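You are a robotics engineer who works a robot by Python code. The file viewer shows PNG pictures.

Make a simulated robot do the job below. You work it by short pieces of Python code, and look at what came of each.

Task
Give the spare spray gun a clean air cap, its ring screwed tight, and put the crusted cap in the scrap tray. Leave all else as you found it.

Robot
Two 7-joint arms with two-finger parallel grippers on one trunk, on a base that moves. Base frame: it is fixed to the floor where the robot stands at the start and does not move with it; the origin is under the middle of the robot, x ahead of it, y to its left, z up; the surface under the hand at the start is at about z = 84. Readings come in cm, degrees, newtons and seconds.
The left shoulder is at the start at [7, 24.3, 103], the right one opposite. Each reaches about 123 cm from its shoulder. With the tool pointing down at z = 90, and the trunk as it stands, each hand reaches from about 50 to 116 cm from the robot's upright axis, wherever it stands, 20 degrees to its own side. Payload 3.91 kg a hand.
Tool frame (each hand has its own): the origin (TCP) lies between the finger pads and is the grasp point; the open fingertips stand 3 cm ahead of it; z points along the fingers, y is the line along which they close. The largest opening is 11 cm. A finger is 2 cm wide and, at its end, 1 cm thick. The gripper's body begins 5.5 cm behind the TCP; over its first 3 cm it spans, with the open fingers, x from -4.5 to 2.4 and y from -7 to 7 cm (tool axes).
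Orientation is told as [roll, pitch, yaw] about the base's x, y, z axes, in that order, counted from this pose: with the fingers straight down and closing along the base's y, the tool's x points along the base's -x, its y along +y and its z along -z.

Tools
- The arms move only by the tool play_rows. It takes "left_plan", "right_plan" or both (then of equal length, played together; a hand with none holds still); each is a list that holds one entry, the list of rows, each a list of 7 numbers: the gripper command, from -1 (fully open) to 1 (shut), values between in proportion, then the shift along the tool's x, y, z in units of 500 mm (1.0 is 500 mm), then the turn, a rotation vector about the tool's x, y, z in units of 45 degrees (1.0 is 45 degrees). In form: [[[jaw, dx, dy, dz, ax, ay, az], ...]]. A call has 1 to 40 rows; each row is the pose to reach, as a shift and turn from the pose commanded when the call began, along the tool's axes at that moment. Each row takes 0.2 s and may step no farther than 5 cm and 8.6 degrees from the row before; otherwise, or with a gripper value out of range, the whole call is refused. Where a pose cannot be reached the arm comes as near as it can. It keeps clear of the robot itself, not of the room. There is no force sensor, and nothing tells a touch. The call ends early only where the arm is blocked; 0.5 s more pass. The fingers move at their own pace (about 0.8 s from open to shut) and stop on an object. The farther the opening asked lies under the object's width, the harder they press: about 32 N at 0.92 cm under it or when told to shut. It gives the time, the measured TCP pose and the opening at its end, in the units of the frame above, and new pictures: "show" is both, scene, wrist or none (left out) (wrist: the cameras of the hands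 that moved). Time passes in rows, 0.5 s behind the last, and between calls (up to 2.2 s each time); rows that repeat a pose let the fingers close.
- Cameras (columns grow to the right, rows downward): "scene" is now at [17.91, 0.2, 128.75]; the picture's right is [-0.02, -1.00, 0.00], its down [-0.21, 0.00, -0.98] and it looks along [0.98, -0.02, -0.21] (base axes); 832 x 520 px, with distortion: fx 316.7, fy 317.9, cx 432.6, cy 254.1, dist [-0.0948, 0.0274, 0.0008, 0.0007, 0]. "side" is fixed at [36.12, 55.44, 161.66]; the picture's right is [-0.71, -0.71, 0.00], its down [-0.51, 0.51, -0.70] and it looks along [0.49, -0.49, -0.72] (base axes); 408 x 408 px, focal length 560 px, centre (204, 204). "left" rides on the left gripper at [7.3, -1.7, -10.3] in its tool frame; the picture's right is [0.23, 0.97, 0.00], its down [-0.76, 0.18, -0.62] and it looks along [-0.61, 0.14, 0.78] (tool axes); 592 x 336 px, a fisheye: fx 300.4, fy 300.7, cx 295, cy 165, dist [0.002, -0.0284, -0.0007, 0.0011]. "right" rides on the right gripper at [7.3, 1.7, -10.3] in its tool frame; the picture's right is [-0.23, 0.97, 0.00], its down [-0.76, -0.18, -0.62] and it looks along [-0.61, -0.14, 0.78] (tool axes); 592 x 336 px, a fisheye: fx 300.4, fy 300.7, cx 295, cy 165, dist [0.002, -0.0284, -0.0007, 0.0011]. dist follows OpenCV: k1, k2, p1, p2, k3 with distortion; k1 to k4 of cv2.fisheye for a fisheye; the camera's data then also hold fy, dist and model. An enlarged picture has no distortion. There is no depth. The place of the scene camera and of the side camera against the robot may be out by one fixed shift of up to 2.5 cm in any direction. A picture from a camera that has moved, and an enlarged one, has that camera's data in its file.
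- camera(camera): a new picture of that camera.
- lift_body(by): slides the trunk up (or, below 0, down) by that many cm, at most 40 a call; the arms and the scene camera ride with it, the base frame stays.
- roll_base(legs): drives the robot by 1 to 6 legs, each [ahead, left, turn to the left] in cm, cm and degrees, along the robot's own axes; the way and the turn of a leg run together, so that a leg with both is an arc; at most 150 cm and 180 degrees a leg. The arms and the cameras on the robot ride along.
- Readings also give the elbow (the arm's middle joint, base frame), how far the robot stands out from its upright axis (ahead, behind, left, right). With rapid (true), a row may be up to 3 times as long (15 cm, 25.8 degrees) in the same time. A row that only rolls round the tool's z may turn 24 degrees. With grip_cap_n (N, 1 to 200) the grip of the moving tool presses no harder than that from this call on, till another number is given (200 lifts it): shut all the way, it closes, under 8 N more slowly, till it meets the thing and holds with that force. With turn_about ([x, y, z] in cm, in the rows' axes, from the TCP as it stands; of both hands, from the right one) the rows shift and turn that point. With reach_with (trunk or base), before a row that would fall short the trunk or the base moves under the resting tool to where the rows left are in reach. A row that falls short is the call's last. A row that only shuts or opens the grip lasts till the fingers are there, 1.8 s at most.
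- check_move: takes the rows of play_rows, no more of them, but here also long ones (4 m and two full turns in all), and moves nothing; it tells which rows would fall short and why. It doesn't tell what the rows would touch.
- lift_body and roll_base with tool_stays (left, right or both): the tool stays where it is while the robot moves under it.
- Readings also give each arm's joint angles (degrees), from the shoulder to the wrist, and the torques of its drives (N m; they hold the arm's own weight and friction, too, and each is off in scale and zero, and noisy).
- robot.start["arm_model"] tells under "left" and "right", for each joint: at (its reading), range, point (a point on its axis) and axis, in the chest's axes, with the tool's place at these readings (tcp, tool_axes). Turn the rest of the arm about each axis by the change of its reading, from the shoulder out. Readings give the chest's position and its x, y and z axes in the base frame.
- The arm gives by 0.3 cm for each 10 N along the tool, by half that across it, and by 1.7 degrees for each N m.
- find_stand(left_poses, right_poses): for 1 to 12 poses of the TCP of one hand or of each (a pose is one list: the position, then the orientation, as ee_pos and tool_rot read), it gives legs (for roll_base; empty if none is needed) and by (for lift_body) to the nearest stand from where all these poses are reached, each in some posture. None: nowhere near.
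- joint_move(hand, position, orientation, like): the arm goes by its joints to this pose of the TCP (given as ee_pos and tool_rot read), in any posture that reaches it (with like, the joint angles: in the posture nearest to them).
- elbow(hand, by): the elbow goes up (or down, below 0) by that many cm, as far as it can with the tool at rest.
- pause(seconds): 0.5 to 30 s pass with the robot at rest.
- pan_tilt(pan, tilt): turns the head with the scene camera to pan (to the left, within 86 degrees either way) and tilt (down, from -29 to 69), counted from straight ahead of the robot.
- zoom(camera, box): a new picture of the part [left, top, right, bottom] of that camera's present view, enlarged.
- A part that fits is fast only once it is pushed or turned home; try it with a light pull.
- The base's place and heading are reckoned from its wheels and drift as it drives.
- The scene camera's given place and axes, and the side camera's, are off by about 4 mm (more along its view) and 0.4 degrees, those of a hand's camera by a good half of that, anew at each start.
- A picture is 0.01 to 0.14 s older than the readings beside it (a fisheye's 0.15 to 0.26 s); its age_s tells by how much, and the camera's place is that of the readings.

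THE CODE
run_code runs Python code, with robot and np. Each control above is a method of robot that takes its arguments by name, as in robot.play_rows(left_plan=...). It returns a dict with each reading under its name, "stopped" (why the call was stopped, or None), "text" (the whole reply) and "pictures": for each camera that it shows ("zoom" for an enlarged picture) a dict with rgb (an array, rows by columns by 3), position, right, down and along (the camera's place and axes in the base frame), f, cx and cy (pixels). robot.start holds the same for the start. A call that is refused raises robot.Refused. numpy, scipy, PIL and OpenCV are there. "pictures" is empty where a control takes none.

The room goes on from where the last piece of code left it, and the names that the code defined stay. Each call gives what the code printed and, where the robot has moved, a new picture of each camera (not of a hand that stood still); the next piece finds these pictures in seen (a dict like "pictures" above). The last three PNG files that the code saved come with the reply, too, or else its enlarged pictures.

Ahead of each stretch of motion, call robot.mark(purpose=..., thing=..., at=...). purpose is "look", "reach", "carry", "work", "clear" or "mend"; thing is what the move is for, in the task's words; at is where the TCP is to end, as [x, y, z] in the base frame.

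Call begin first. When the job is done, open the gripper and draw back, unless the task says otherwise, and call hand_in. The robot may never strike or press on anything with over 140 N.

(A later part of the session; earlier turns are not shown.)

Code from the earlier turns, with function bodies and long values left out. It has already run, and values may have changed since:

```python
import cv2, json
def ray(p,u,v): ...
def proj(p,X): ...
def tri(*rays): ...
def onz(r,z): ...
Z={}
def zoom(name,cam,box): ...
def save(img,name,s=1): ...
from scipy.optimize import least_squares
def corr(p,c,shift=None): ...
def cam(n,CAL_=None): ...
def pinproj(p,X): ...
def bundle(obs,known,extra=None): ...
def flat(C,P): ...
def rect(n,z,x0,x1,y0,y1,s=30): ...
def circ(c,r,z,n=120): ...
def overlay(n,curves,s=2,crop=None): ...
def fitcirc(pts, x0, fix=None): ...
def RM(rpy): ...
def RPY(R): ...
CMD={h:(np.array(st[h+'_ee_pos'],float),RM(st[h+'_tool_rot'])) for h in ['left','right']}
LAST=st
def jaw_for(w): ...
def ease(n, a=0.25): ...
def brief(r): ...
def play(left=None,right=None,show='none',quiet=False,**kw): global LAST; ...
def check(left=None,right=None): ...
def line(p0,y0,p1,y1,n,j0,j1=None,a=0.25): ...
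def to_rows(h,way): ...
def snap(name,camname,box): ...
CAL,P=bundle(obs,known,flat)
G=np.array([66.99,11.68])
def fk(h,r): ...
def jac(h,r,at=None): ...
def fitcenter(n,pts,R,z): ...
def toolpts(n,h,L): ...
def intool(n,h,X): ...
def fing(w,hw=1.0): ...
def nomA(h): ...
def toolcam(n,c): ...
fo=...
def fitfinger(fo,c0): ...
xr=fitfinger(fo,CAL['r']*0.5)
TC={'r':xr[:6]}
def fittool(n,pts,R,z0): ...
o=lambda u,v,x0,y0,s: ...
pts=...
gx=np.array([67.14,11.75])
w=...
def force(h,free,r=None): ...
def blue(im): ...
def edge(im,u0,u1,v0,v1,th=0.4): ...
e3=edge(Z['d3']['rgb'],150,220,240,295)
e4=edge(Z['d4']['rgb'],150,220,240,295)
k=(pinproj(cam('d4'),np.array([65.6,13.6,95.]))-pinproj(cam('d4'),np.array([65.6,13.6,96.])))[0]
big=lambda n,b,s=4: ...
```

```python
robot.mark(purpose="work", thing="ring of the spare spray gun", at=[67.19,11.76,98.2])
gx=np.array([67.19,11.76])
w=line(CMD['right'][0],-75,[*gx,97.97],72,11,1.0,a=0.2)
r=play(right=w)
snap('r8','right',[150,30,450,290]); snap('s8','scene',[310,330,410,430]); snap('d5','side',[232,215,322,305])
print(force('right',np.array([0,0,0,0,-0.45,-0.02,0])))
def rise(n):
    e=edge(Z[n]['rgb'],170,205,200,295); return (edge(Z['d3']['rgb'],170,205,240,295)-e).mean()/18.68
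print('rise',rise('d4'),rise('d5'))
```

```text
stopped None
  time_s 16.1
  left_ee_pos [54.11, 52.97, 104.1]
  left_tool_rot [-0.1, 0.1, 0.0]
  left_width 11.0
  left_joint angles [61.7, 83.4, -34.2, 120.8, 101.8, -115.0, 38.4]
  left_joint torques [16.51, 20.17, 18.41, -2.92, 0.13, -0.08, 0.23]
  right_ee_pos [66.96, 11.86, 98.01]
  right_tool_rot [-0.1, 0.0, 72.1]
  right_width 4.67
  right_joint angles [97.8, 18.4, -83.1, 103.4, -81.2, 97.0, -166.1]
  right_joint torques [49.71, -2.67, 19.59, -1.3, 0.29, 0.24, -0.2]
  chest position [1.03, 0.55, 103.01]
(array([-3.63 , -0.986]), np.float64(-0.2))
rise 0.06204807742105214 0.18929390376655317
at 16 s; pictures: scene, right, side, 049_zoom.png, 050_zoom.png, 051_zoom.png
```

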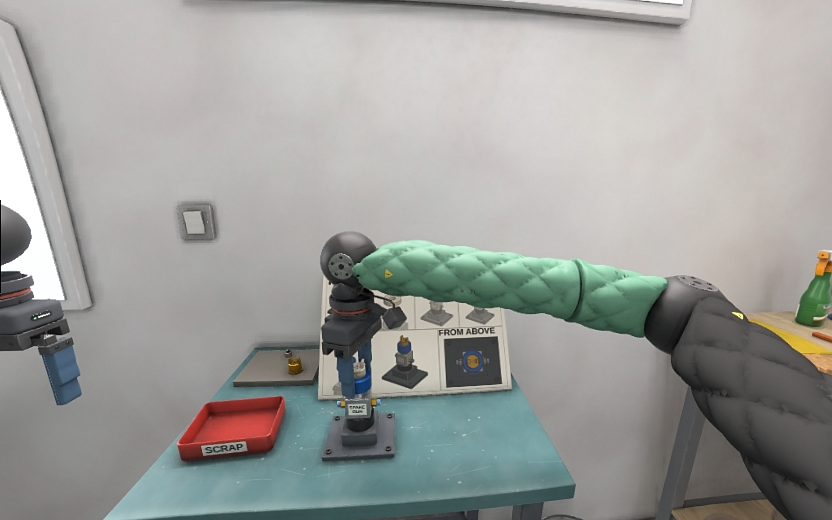

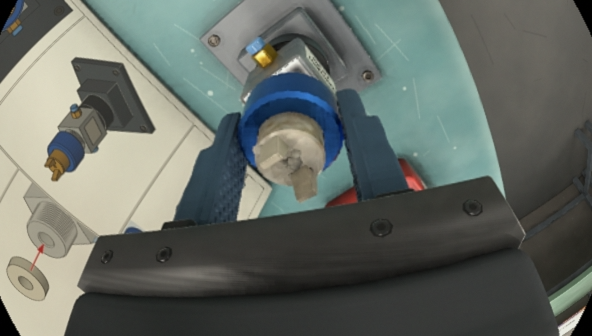

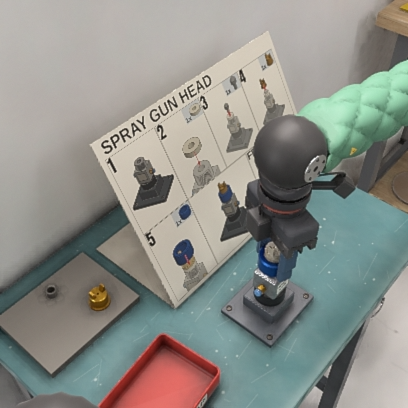

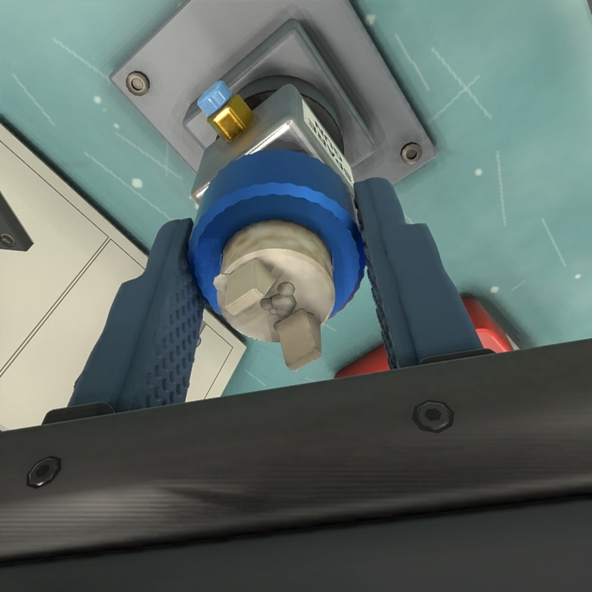

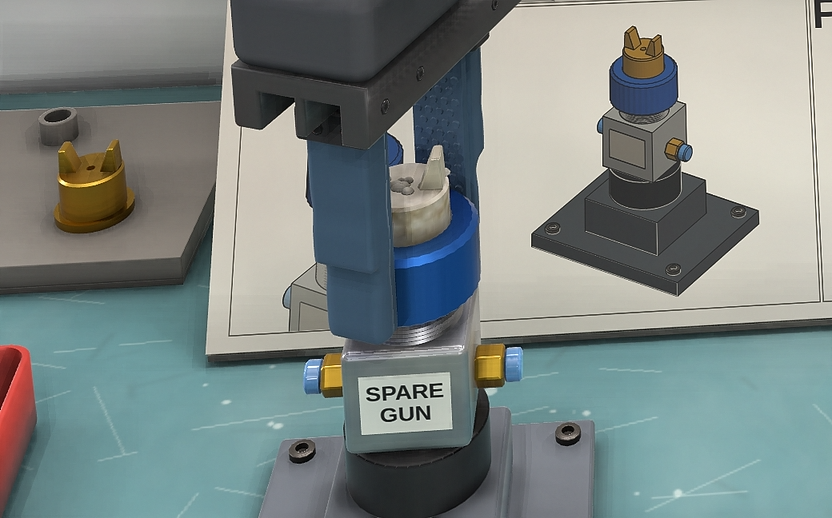

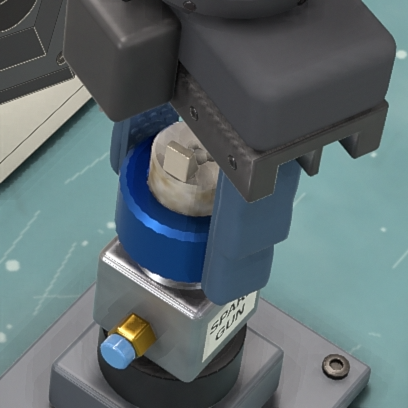

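```python
def rise(n,u0=150,u1=195):
    e=edge(Z[n]['rgb'],u0,u1,200,295); return (edge(Z['d3']['rgb'],u0,u1,240,295)-e).mean()/18.68
print(rise('d4'),rise('d5'))
save(np.hstack([big('d3',(100,110,230,310)),big('d4',(100,110,230,310)),big('d5',(100,110,230,310))]),'a.png')
save(np.hstack([big('s5',(330,150,500,370)),big('s8',(330,150,500,370))]),'b.png')
```

```text
0.064398270945214 0.12607930440095116
at 16 s; pictures: a.png, b.png
```

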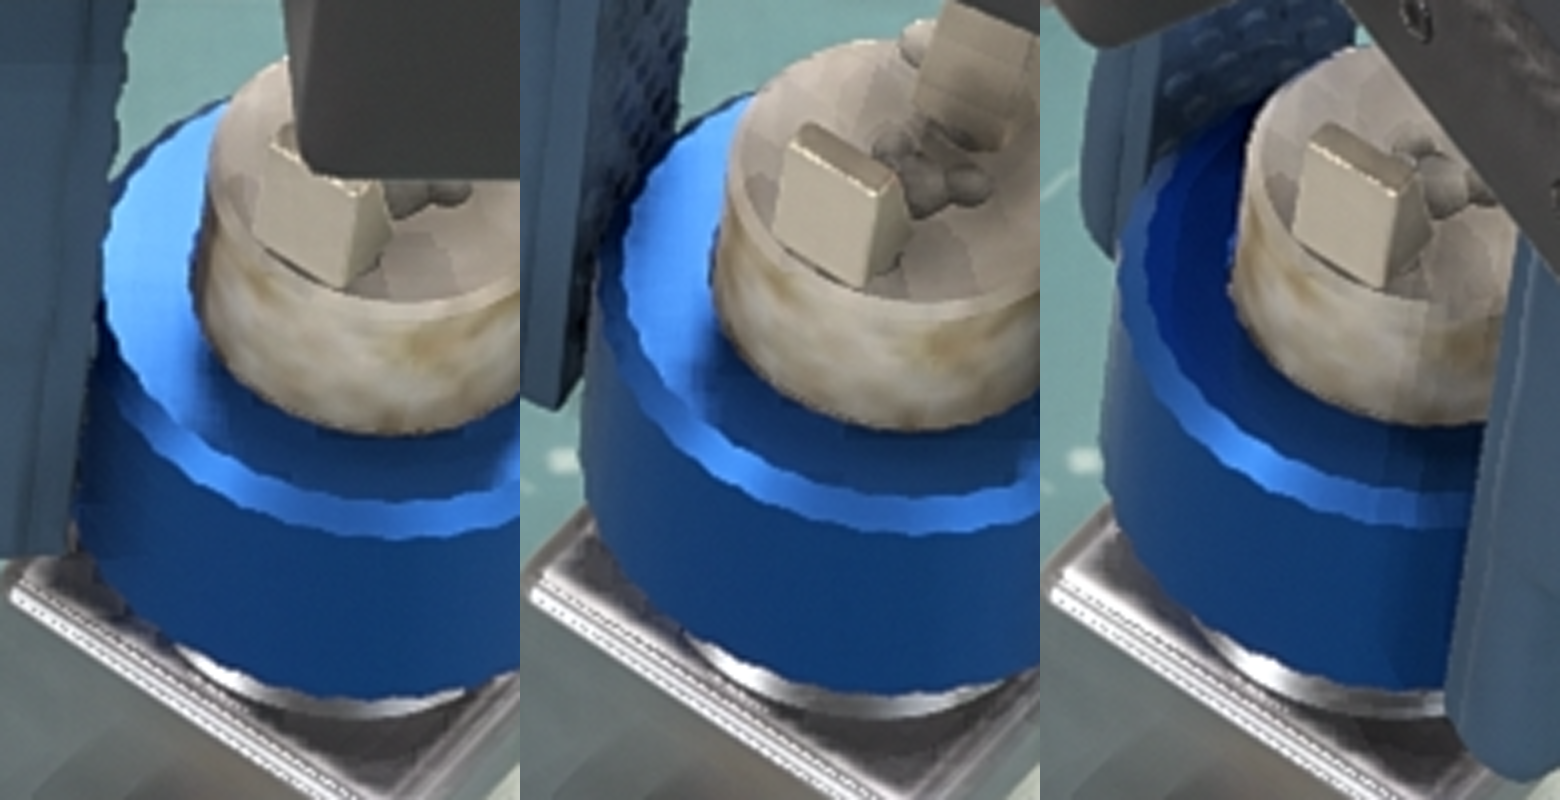

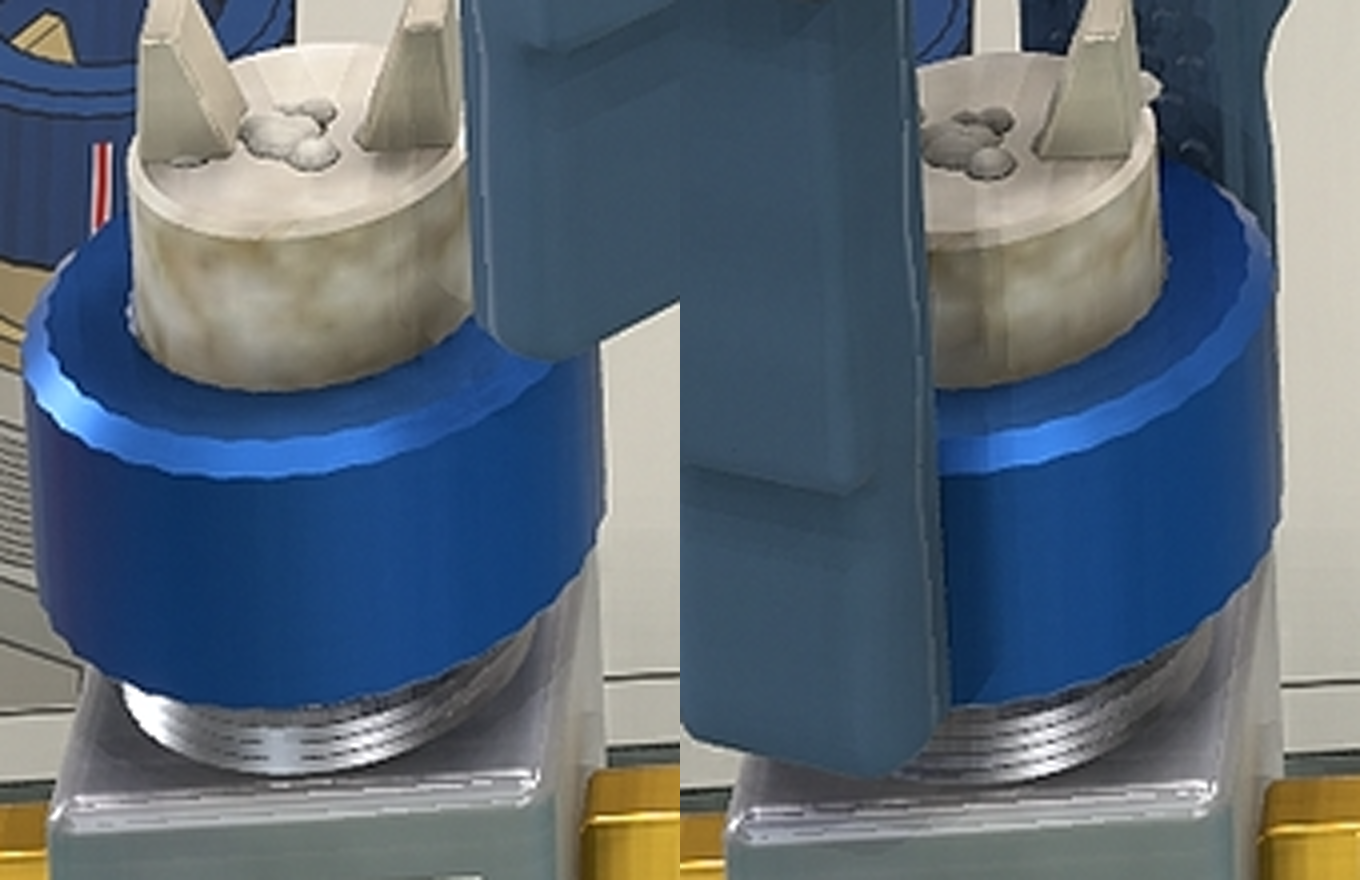

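```python
robot.mark(purpose="work", thing="ring of the spare spray gun", at=[67.19,11.76,98.2])
gx=np.array([67.18,11.76])
jo=jaw_for(6.6)
p,R=CMD['right']
w=[(jo,p,R)]+line(p,72,[*gx,97.7],-250,17,jo,a=0.15)
w+=[(1.0,w[-1][1],w[-1][2])]
r=play(right=w)
print(force('right',np.array([0,0,0,0,-0.45,-0.02,0])))
snap('r9','right',[150,30,450,290]); snap('d6','side',[232,215,322,305])
if not r['stopped'] and 4.4<r['right_width']<4.9:
    w=line([*gx,97.7],-250,[*gx,98.1],72,20,1.0,a=0.15)
    r=play(right=w)
    print(force('right',np.array([0,0,0,0,-0.45,-0.02,0])))
    snap('r10','right',[150,30,450,290]); snap('s9','scene',[310,330,410,430]); snap('d7','side',[232,215,322,305])
    print(rise('d7'), 'expected in thread',0.15*(297+322)/360)
```

```text
stopped None
  time_s 21.3
  left_ee_pos [54.1, 52.98, 104.11]
  left_tool_rot [-0.1, 0.1, 0.0]
  left_width 11.0
  left_joint angles [61.9, 83.2, -34.2, 120.7, 101.8, -115.4, 38.5]
  left_joint torques [16.77, 20.14, 18.22, -2.61, 0.11, -0.02, 0.18]
  right_ee_pos [67.08, 11.69, 97.79]
  right_tool_rot [0.0, -0.3, 109.9]
  right_width 4.67
  right_joint angles [121.9, 15.6, -110.8, 103.3, -61.9, 73.1, 148.0]
  right_joint torques [43.54, 0.11, 15.87, -6.92, 0.39, 0.3, -0.25]
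  chest position [0.88, 0.51, 102.88]
(array([-4.408, -0.615]), np.float64(-0.25))
  stopped None
  time_s 25.6
  left_ee_pos [54.1, 52.97, 104.1]
  left_tool_rot [-0.1, 0.1, 0.0]
  left_width 11.0
  left_joint angles [61.8, 83.4, -34.2, 120.8, 101.8, -115.1, 38.4]
  left_joint torques [16.71, 20.16, 18.33, -2.66, 0.14, -0.01, 0.25]
  right_ee_pos [67.15, 11.71, 98.02]
  right_tool_rot [0.1, -0.1, 71.8]
  right_width 4.67
  right_joint angles [97.7, 18.4, -83.0, 103.4, -81.1, 97.1, -165.9]
  right_joint torques [52.02, -0.08, 21.99, -3.77, -0.84, 0.2, -0.15]
  chest position [0.86, 0.48, 103.1]
(array([ 1.794, -1.176]), np.float64(-0.15))
0.2651401346995464 expected in thread 0.2579166666666666
at 26 s; pictures: scene, side, 057_zoom.png, 058_zoom.png, 059_zoom.png
```

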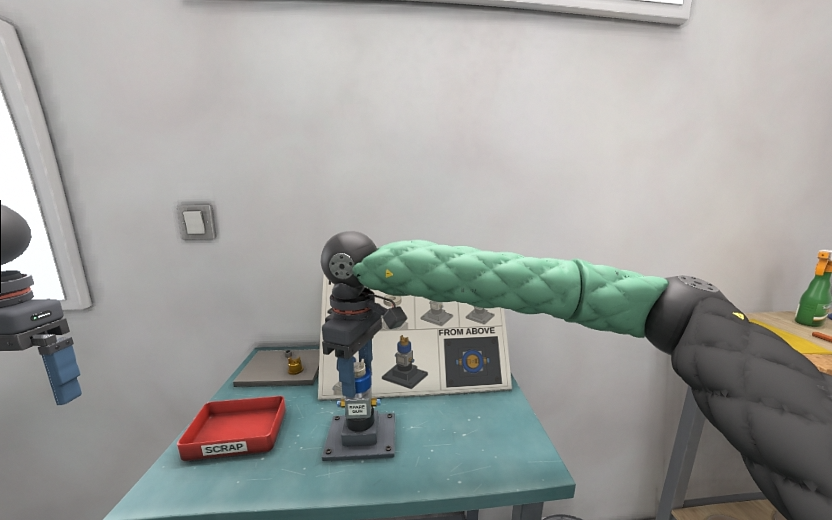

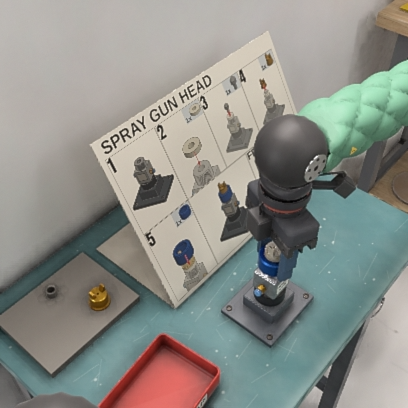

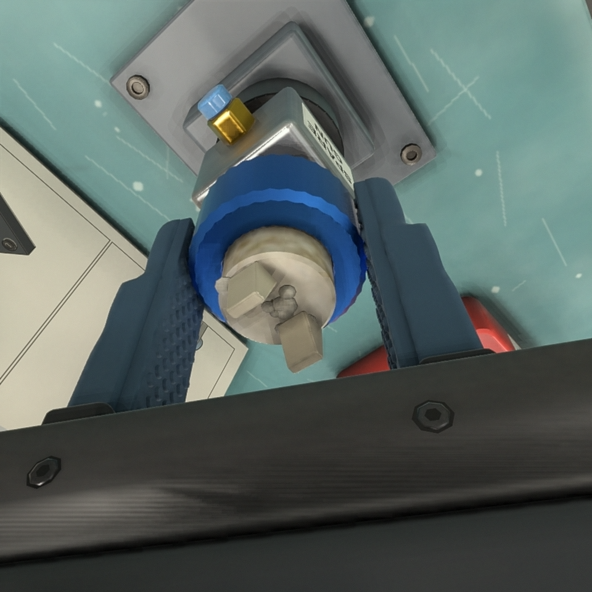

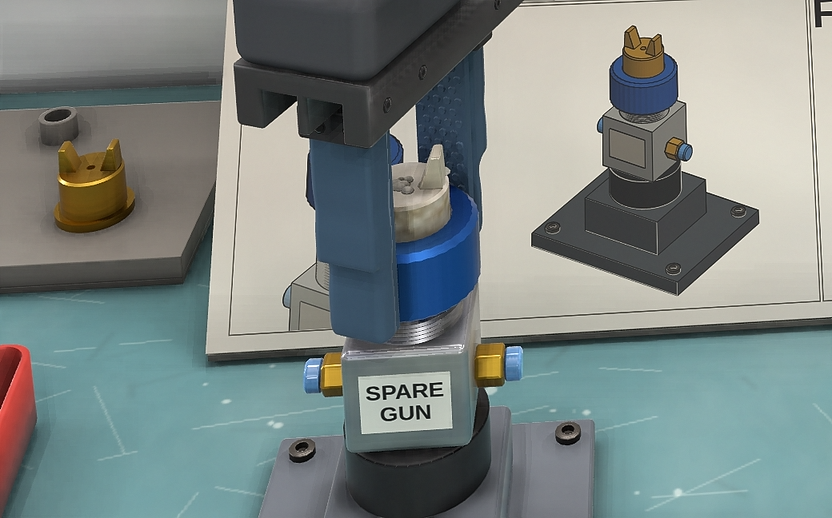

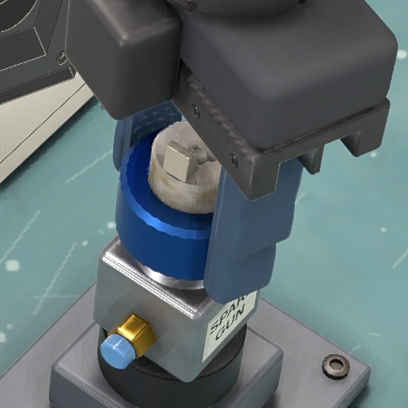

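```python
robot.mark(purpose="work", thing="ring of the spare spray gun", at=[67.15,11.76,98.3])
gx=np.array([67.15,11.76])
FREE_R=np.array([0,0,0,0,-0.45,-0.02,0])
p,R=CMD['right']
w=[(jo,p,R)]+line(p,72,[*gx,97.8],-250,17,jo,a=0.15)
w+=[(1.0,w[-1][1],w[-1][2])]
r=play(right=w,quiet=True); print(r['right_ee_pos'],r['right_width'],force('right',FREE_R))
snap('r11','right',[150,30,450,290]); snap('d8','side',[232,215,322,305])
if not r['stopped'] and 4.4<r['right_width']<4.9:
    w=line([*gx,97.8],-250,[*gx,98.25],72,20,1.0,a=0.15)
    r=play(right=w)
    print(force('right',FREE_R))
    snap('r12','right',[150,30,450,290]); snap('s10','scene',[310,330,410,430]); snap('d9','side',[232,215,322,305])
    print(rise('d9'), 'expected in thread',0.15*(297+322*2)/360)
```

```text
[66.95, 11.87, 98.08] 4.69 (array([-4.172, -4.678]), np.float64(-0.12))
  stopped None
  time_s 35.4
  left_ee_pos [54.1, 52.99, 104.1]
  left_tool_rot [-0.1, 0.1, 0.0]
  left_width 11.0
  left_joint angles [61.8, 83.4, -34.2, 120.9, 101.8, -115.0, 38.5]
  left_joint torques [16.64, 19.11, 18.15, -2.51, 0.04, 0.03, 0.24]
  right_ee_pos [67.07, 11.87, 98.1]
  right_tool_rot [0.0, 0.0, 71.7]
  right_width 4.69
  right_joint angles [97.8, 18.4, -82.9, 103.4, -81.1, 97.1, -165.7]
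  right_joint torques [52.25, 0.57, 22.67, -2.25, 0.3, 1.24, -0.5]
  chest position [0.85, 0.4, 103.12]
(array([-4.01 , -5.737]), np.float64(-0.5))
0.4083035855296494 expected in thread 0.39208333333333334
at 35 s; pictures: scene, side, 065_zoom.png, 066_zoom.png, 067_zoom.png
```

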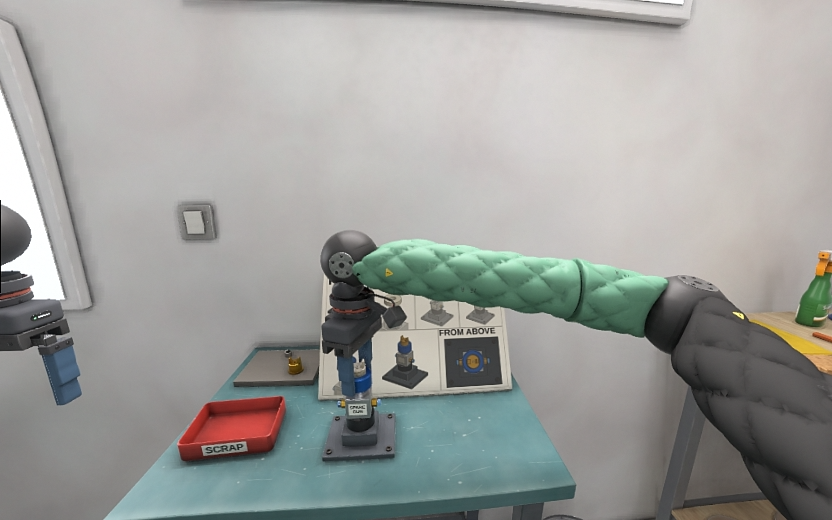

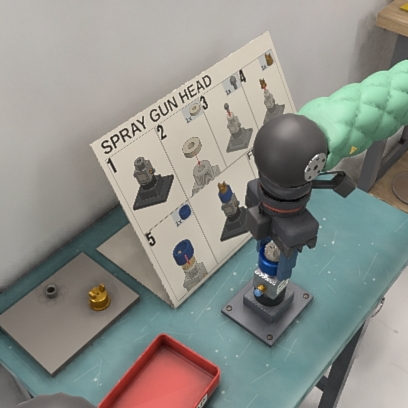

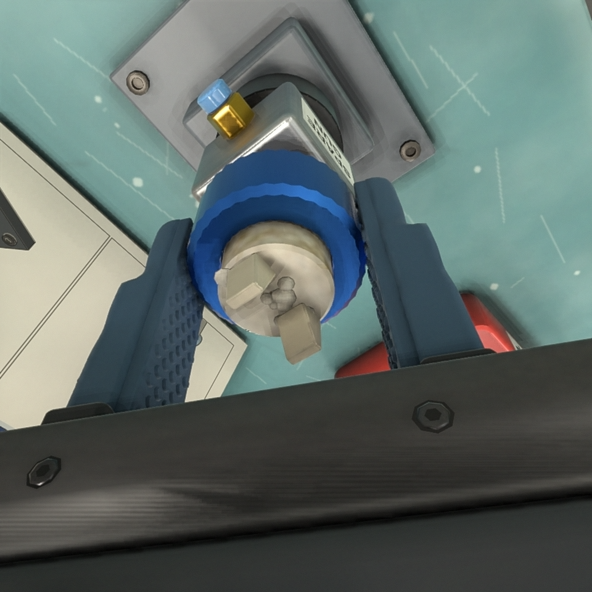

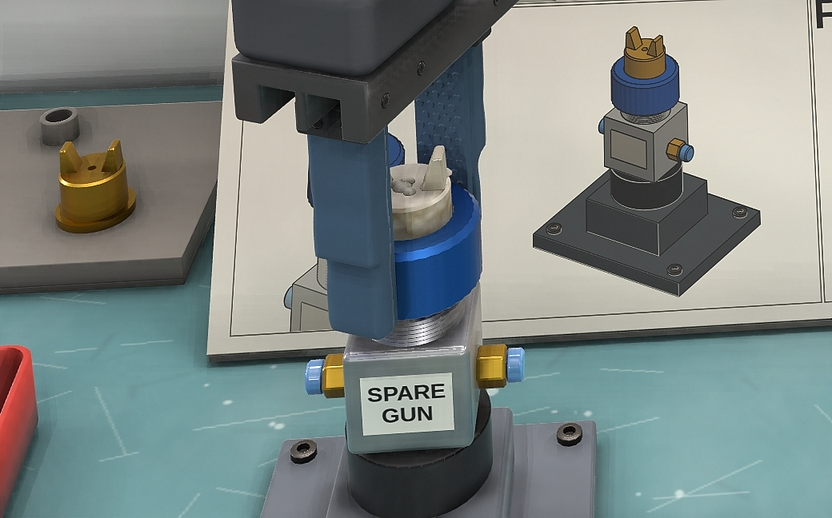

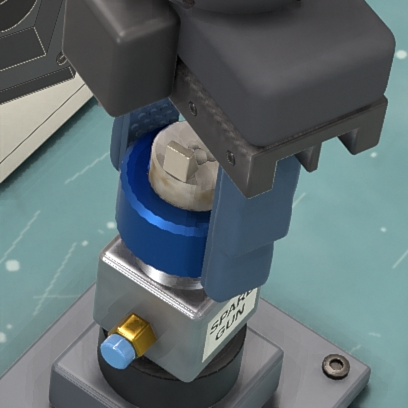

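```python
robot.mark(purpose="work", thing="ring of the spare spray gun", at=[67.19,11.79,98.5])
gx=np.array([67.19,11.79])
p,R=CMD['right']
w=[(jo,p,R)]+line(p,72,[*gx,97.93],-250,17,jo,a=0.15)
w+=[(1.0,w[-1][1],w[-1][2])]
r=play(right=w,quiet=True); print(r['right_ee_pos'],r['right_width'],force('right',FREE_R))
snap('r13','right',[150,30,450,290]); snap('d10','side',[232,215,322,305]); print(rise('d10'))
if not r['stopped'] and 4.4<r['right_width']<4.9:
    w=line([*gx,97.93],-250,[*gx,98.4],72,20,1.0,a=0.15)
    r=play(right=w)
    print(force('right',FREE_R))
    snap('r14','right',[150,30,450,290]); snap('s11','scene',[310,330,410,430]); snap('d11','side',[232,215,322,305])
    print(rise('d11'), 'expected in thread',0.15*(297+322*3)/360)
```

```text
[67.13, 11.82, 98.09] 4.68 (array([-2.747, -1.338]), np.float64(-0.08))
0.40875000889371543
  stopped None
  time_s 45.1
  left_ee_pos [54.07, 52.96, 104.07]
  left_tool_rot [-0.1, 0.1, 0.0]
  left_width 11.0
  left_joint angles [61.6, 83.5, -34.3, 120.8, 101.7, -114.8, 38.3]
  left_joint torques [16.95, 20.11, 18.25, -2.47, 0.07, -0.04, 0.25]
  right_ee_pos [66.92, 11.75, 98.48]
  right_tool_rot [0.0, -0.1, 72.1]
  right_width 4.68
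  right_joint angles [97.5, 18.3, -82.3, 103.2, -81.1, 97.8, -166.0]
  right_joint torques [47.47, -1.82, 16.97, -3.77, -0.16, 0.34, -0.4]
  chest position [0.83, 0.36, 103.19]
(array([-1.511, -1.613]), np.float64(-0.4))
0.8723894920491637 expected in thread 0.52625
at 45 s; pictures: scene, right, side, 073_zoom.png, 074_zoom.png, 075_zoom.png
```

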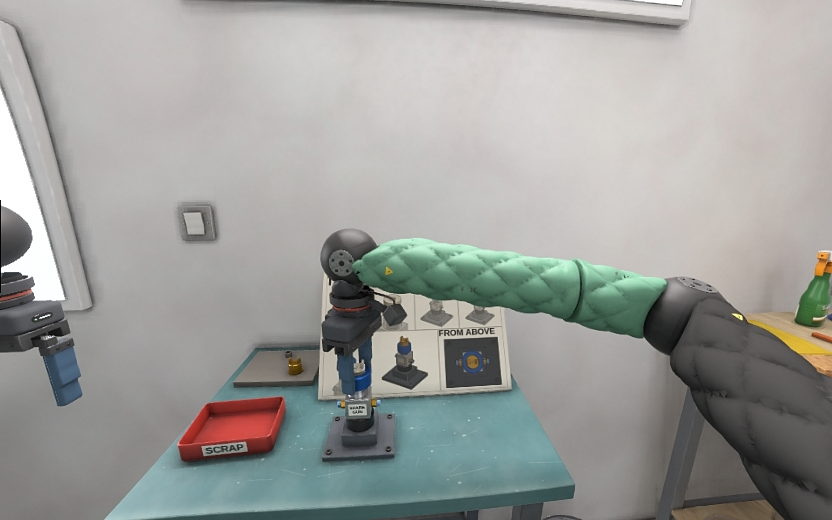

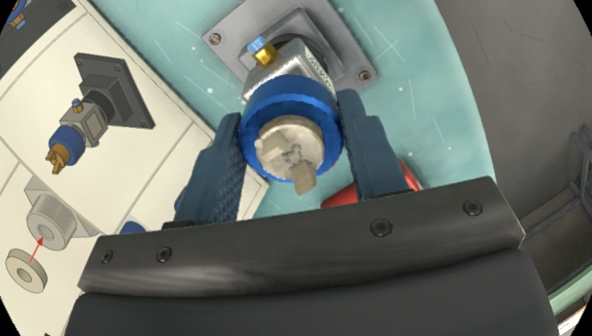

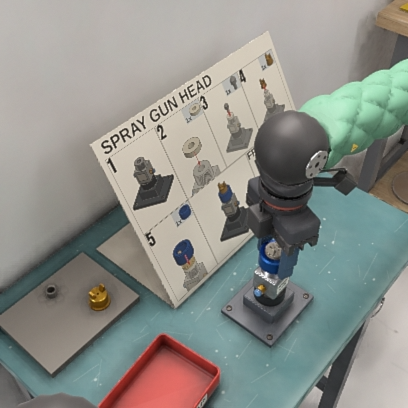

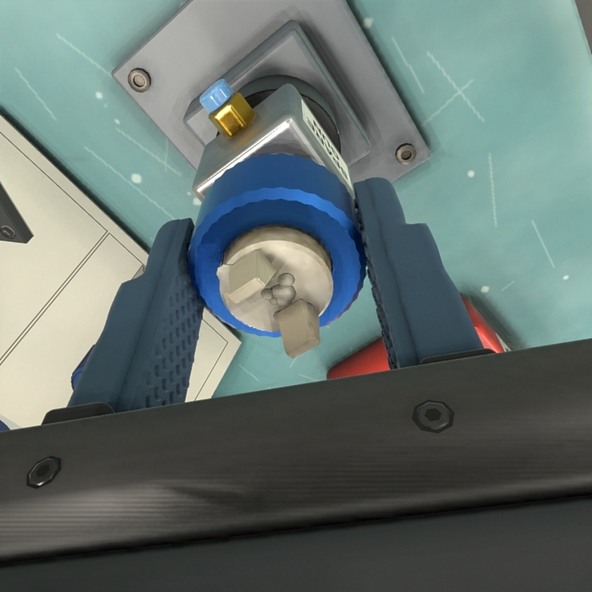

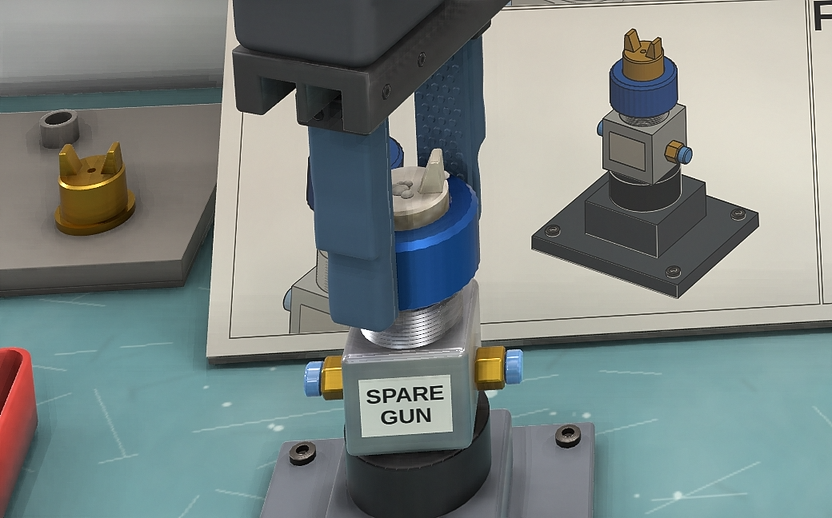

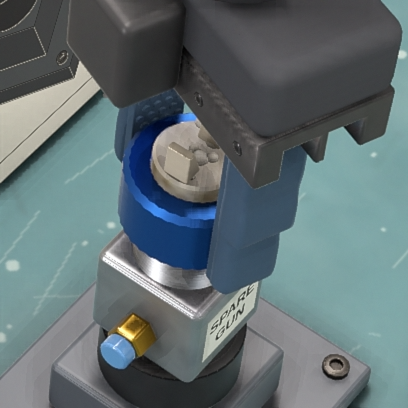

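```python
robot.mark(purpose="carry", thing="ring of the spare spray gun", at=[67.19,11.79,105.0])
w=line([*gx,98.4],72,[*gx,105.0],72,9,1.0,a=0.35)
r=play(right=w)
print(force('right',FREE_R))
snap('r15','right',[150,30,450,290]); snap('s12','scene',[310,330,410,430]); snap('d12','side',[232,215,322,305])
```

```text
stopped None
  time_s 47.2
  left_ee_pos [54.07, 52.96, 104.07]
  left_tool_rot [-0.1, 0.1, 0.0]
  left_width 11.0
  left_joint angles [61.6, 83.5, -34.3, 120.8, 101.7, -114.8, 38.3]
  left_joint torques [15.77, 20.19, 18.34, -2.9, 0.06, 0.01, 0.22]
  right_ee_pos [67.05, 11.79, 105.18]
  right_tool_rot [0.0, -0.1, 71.8]
  right_width 4.68
  right_joint angles [101.3, 17.6, -79.7, 100.7, -77.0, 100.8, -166.6]
  right_joint torques [45.69, 0.58, 16.21, -1.61, -0.23, 0.13, -0.14]
  chest position [0.82, 0.36, 103.21]
(array([-1.122, -0.625]), np.float64(-0.14))
at 47 s; pictures: scene, right, side, 078_zoom.png, 079_zoom.png, 080_zoom.png
```

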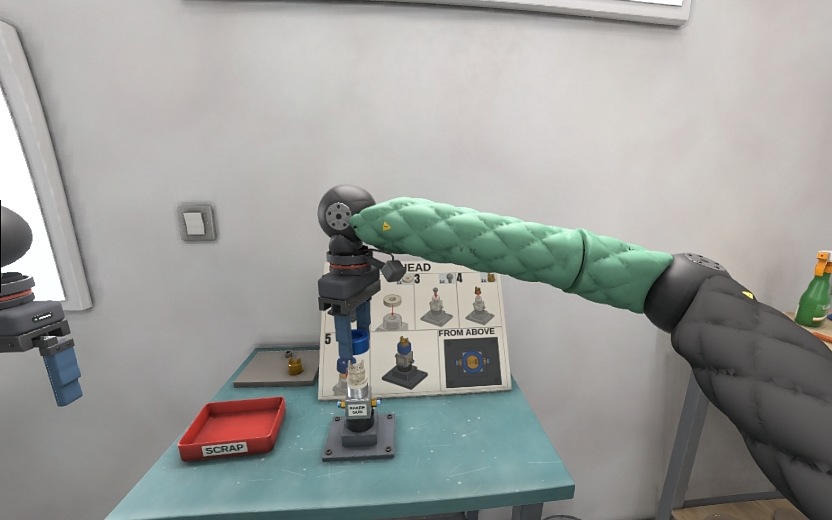

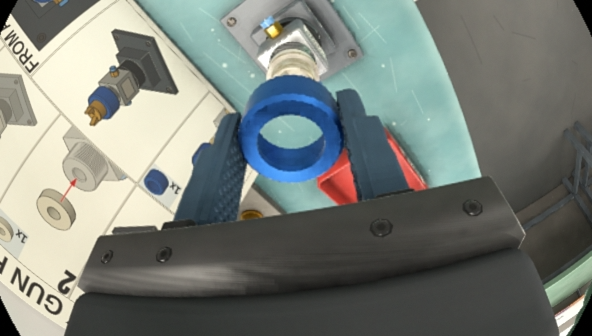

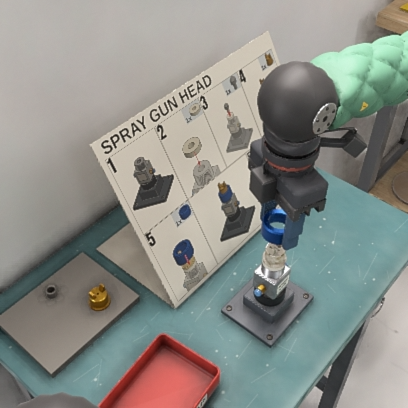

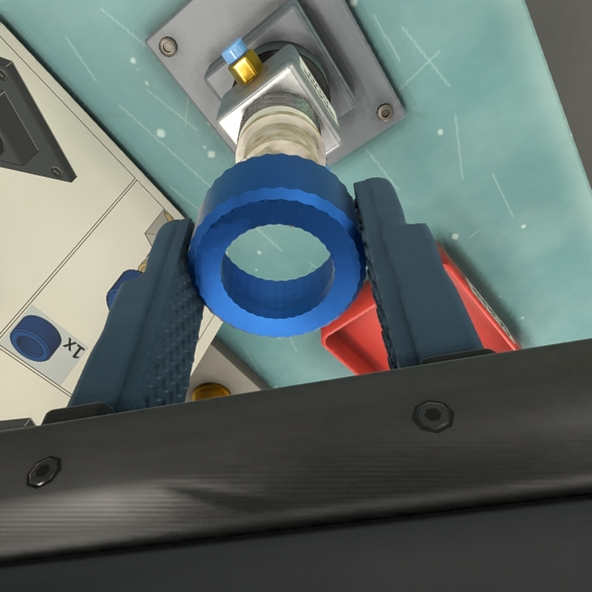

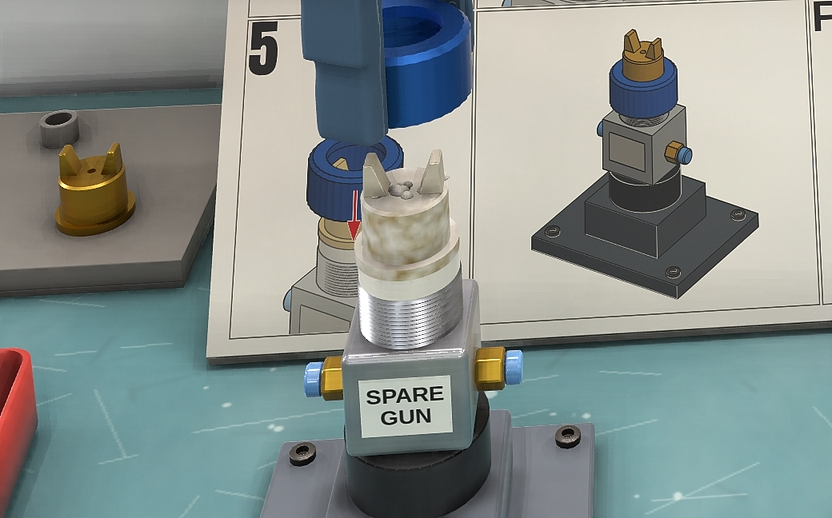

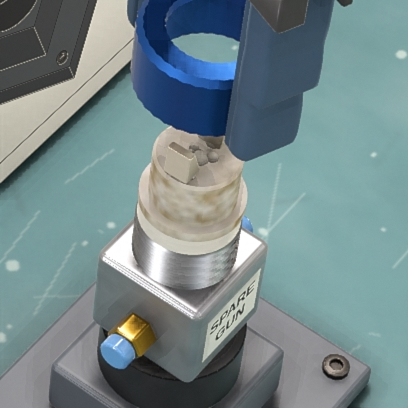

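```python
RING_AT=np.array([67.19,11.79]); 
YL=-85.6
pl=CMD['left'][0]
wl=line(pl,0,[*G,104.5],YL,3,-1,a=.01)+line([*G,104.5],YL,[*G,99.8],YL,1,-1)+line([*G,99.8],YL,[*G,105],YL,1,-1)+line([*G,105],YL,[67.5,34.5,100],YL,2,-1,a=.01)+line([67.5,34.5,100],YL,[67.5,34.5,88.5],YL,1,-1)+line([67.5,34.5,88.5],YL,[86,31,96],YL,2,-1,a=.01)+line([86,31,96],YL,[86,31,89],YL,1,-1)
check(left=wl)
check(right=line([*gx,105],72,[66,-9,106],72,4,1,a=.01))
check(right=line([*gx,105],72,[66,-9,106],60,4,1,a=.01))
zoom('l2','left',[60,50,460,230])
```

```text
left hand would fall short: row 3, 4, 5, 6 (row 3: the arm would meet the other arm; short by 8.1 cm and 16.0 degrees; another posture of the arm reaches the last pose; with reach_with the robot looks for a place from which the rows are in reach)
every row is in reach
every row is in reach
at 47 s; pictures: scene, side, 085_zoom.png
```

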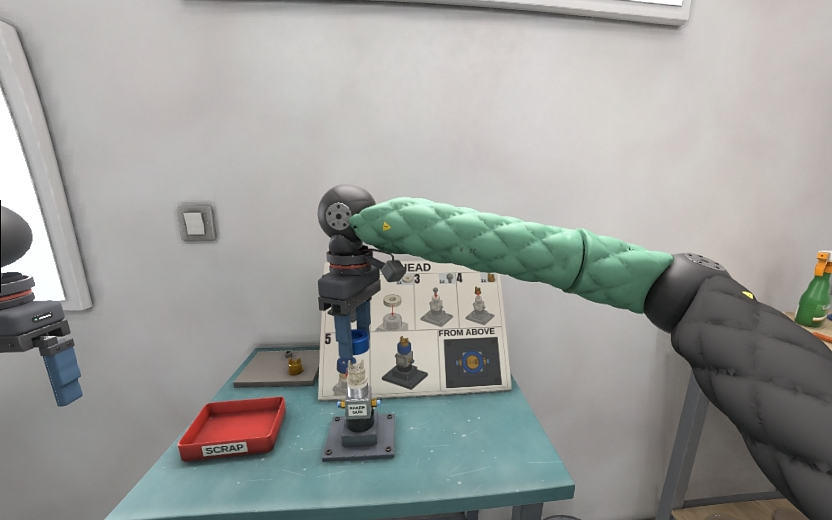

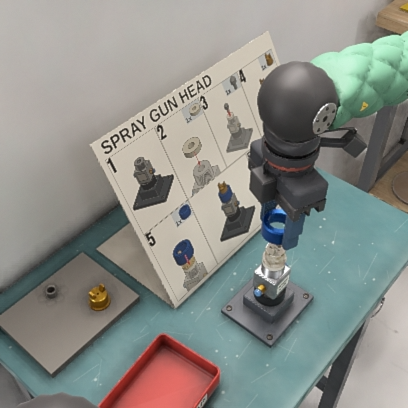

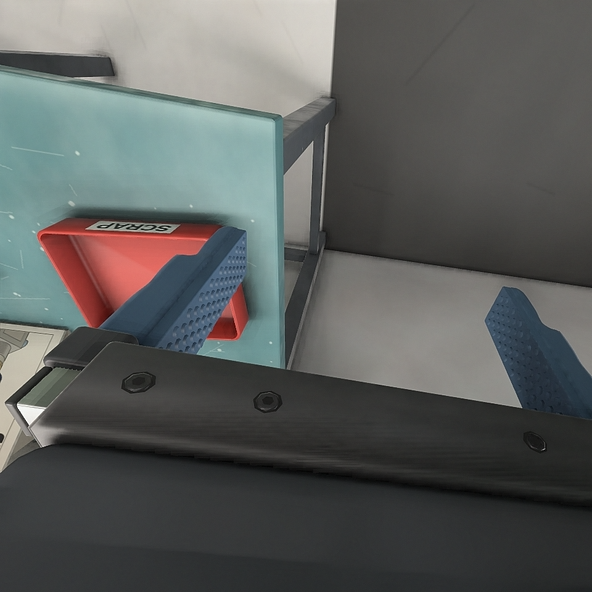

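```python
snap('l3','left',[150,60,220,150]); snap('l4','left',[375,105,445,195])
robot.mark(purpose="reach", thing="crusted cap", at=[67.0,11.7,99.9])
PARK=np.array([66,-9,106.])
wr=line(CMD['right'][0],72,PARK,66,9,1.0,a=0.3)
wl=line(CMD['left'][0],0,[67.0,11.7,104.0],YL,16,-1,jaw_for(5.5),a=0.25)
r=play(left=wl,right=wr)
snap('l5','left',[170,0,430,230]); snap('s13','scene',[310,330,410,430]); snap('d13','side',[232,215,322,305])
```

```text
stopped None
  time_s 51.4
  left_ee_pos [66.72, 11.68, 104.03]
  left_tool_rot [-0.2, 0.2, -85.7]
  left_width 5.59
  left_joint angles [100.1, 41.4, -78.4, 113.2, 104.0, -103.6, -11.4]
  left_joint torques [38.89, -2.89, 20.01, -3.84, 0.11, -0.11, 0.31]
  right_ee_pos [65.67, -9.15, 106.22]
  right_tool_rot [0.0, -0.2, 66.1]
  right_width 4.68
  right_joint angles [101.6, 38.9, -77.7, 113.1, -74.3, 103.9, -169.0]
  right_joint torques [40.92, -4.58, 13.99, -4.12, -0.15, -0.19, -0.33]
  chest position [1.01, 0.02, 102.82]
at 51 s; pictures: scene, right, left, side, 090_zoom.png, 091_zoom.png, 092_zoom.png
```

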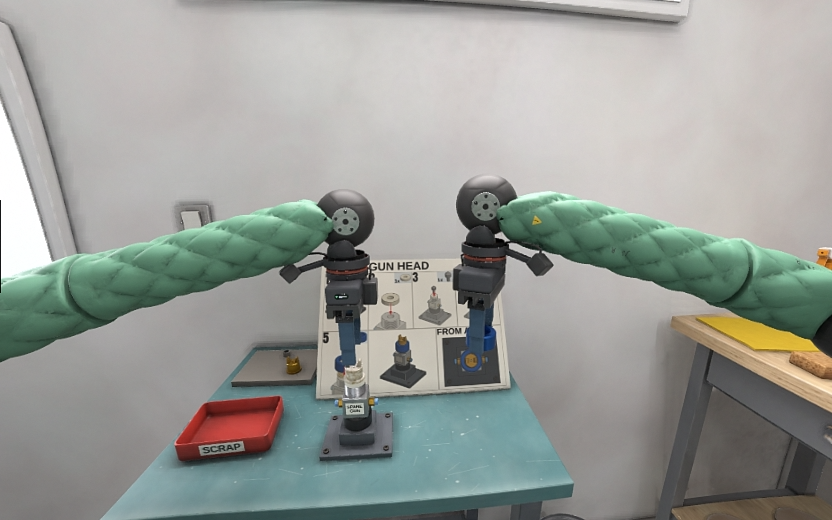

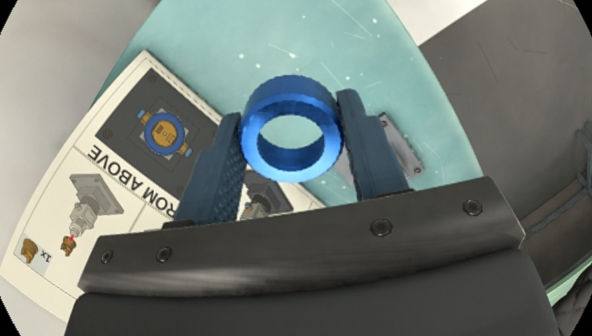

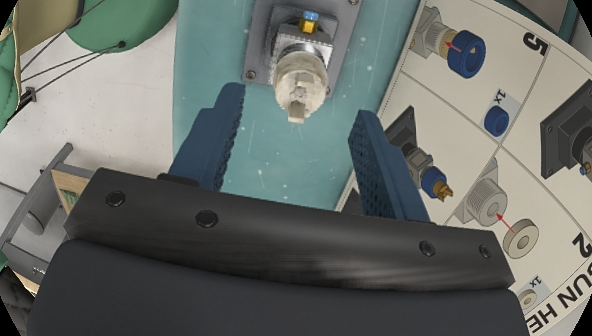

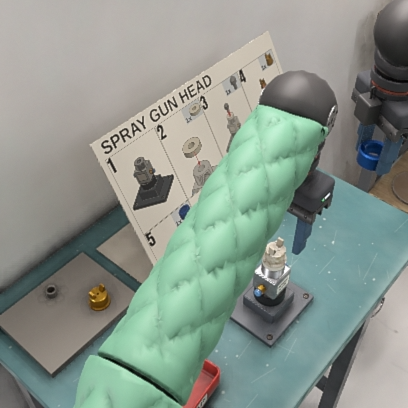

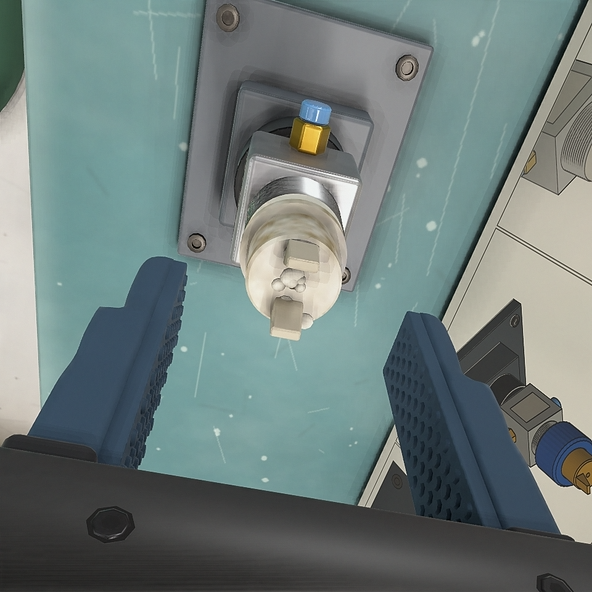

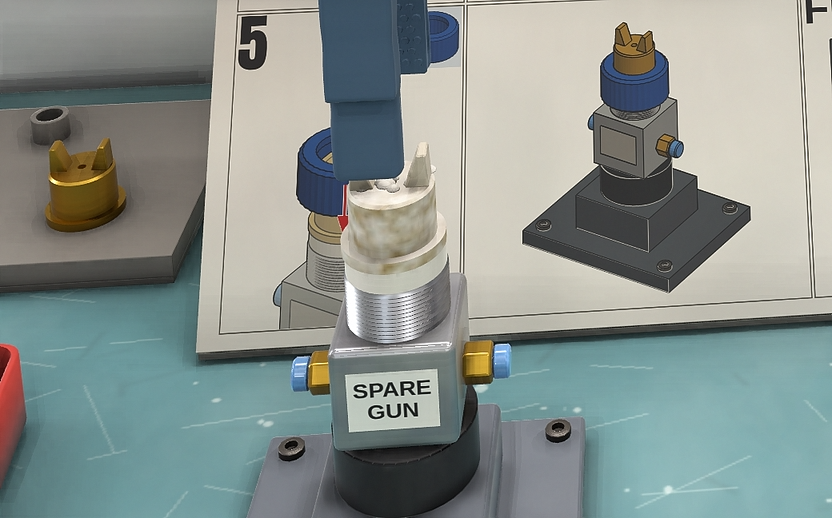

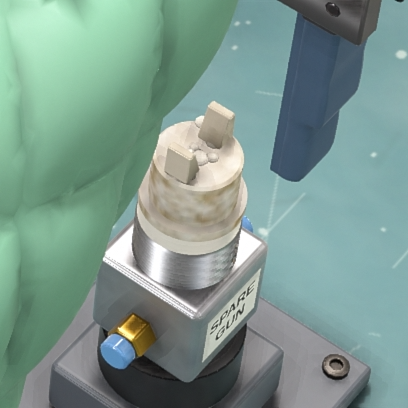

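```python
g=lambda im:(255*(im/255.)**0.6).astype(np.uint8)
save(g(np.vstack([np.hstack([big('l5',(110,240,230,360),5),big('l5',(360,290,480,410),5)]),np.hstack([Z['l3']['rgb'],Z['l4']['rgb'],np.zeros((592,16,3),np.uint8)])])),'a.png')
save(big('l5',(180,170,380,360),5),'b.png')
print(Z['l3']['rgb'].shape)
```

```text
(592, 592, 3)
at 51 s; pictures: a.png, b.png
```

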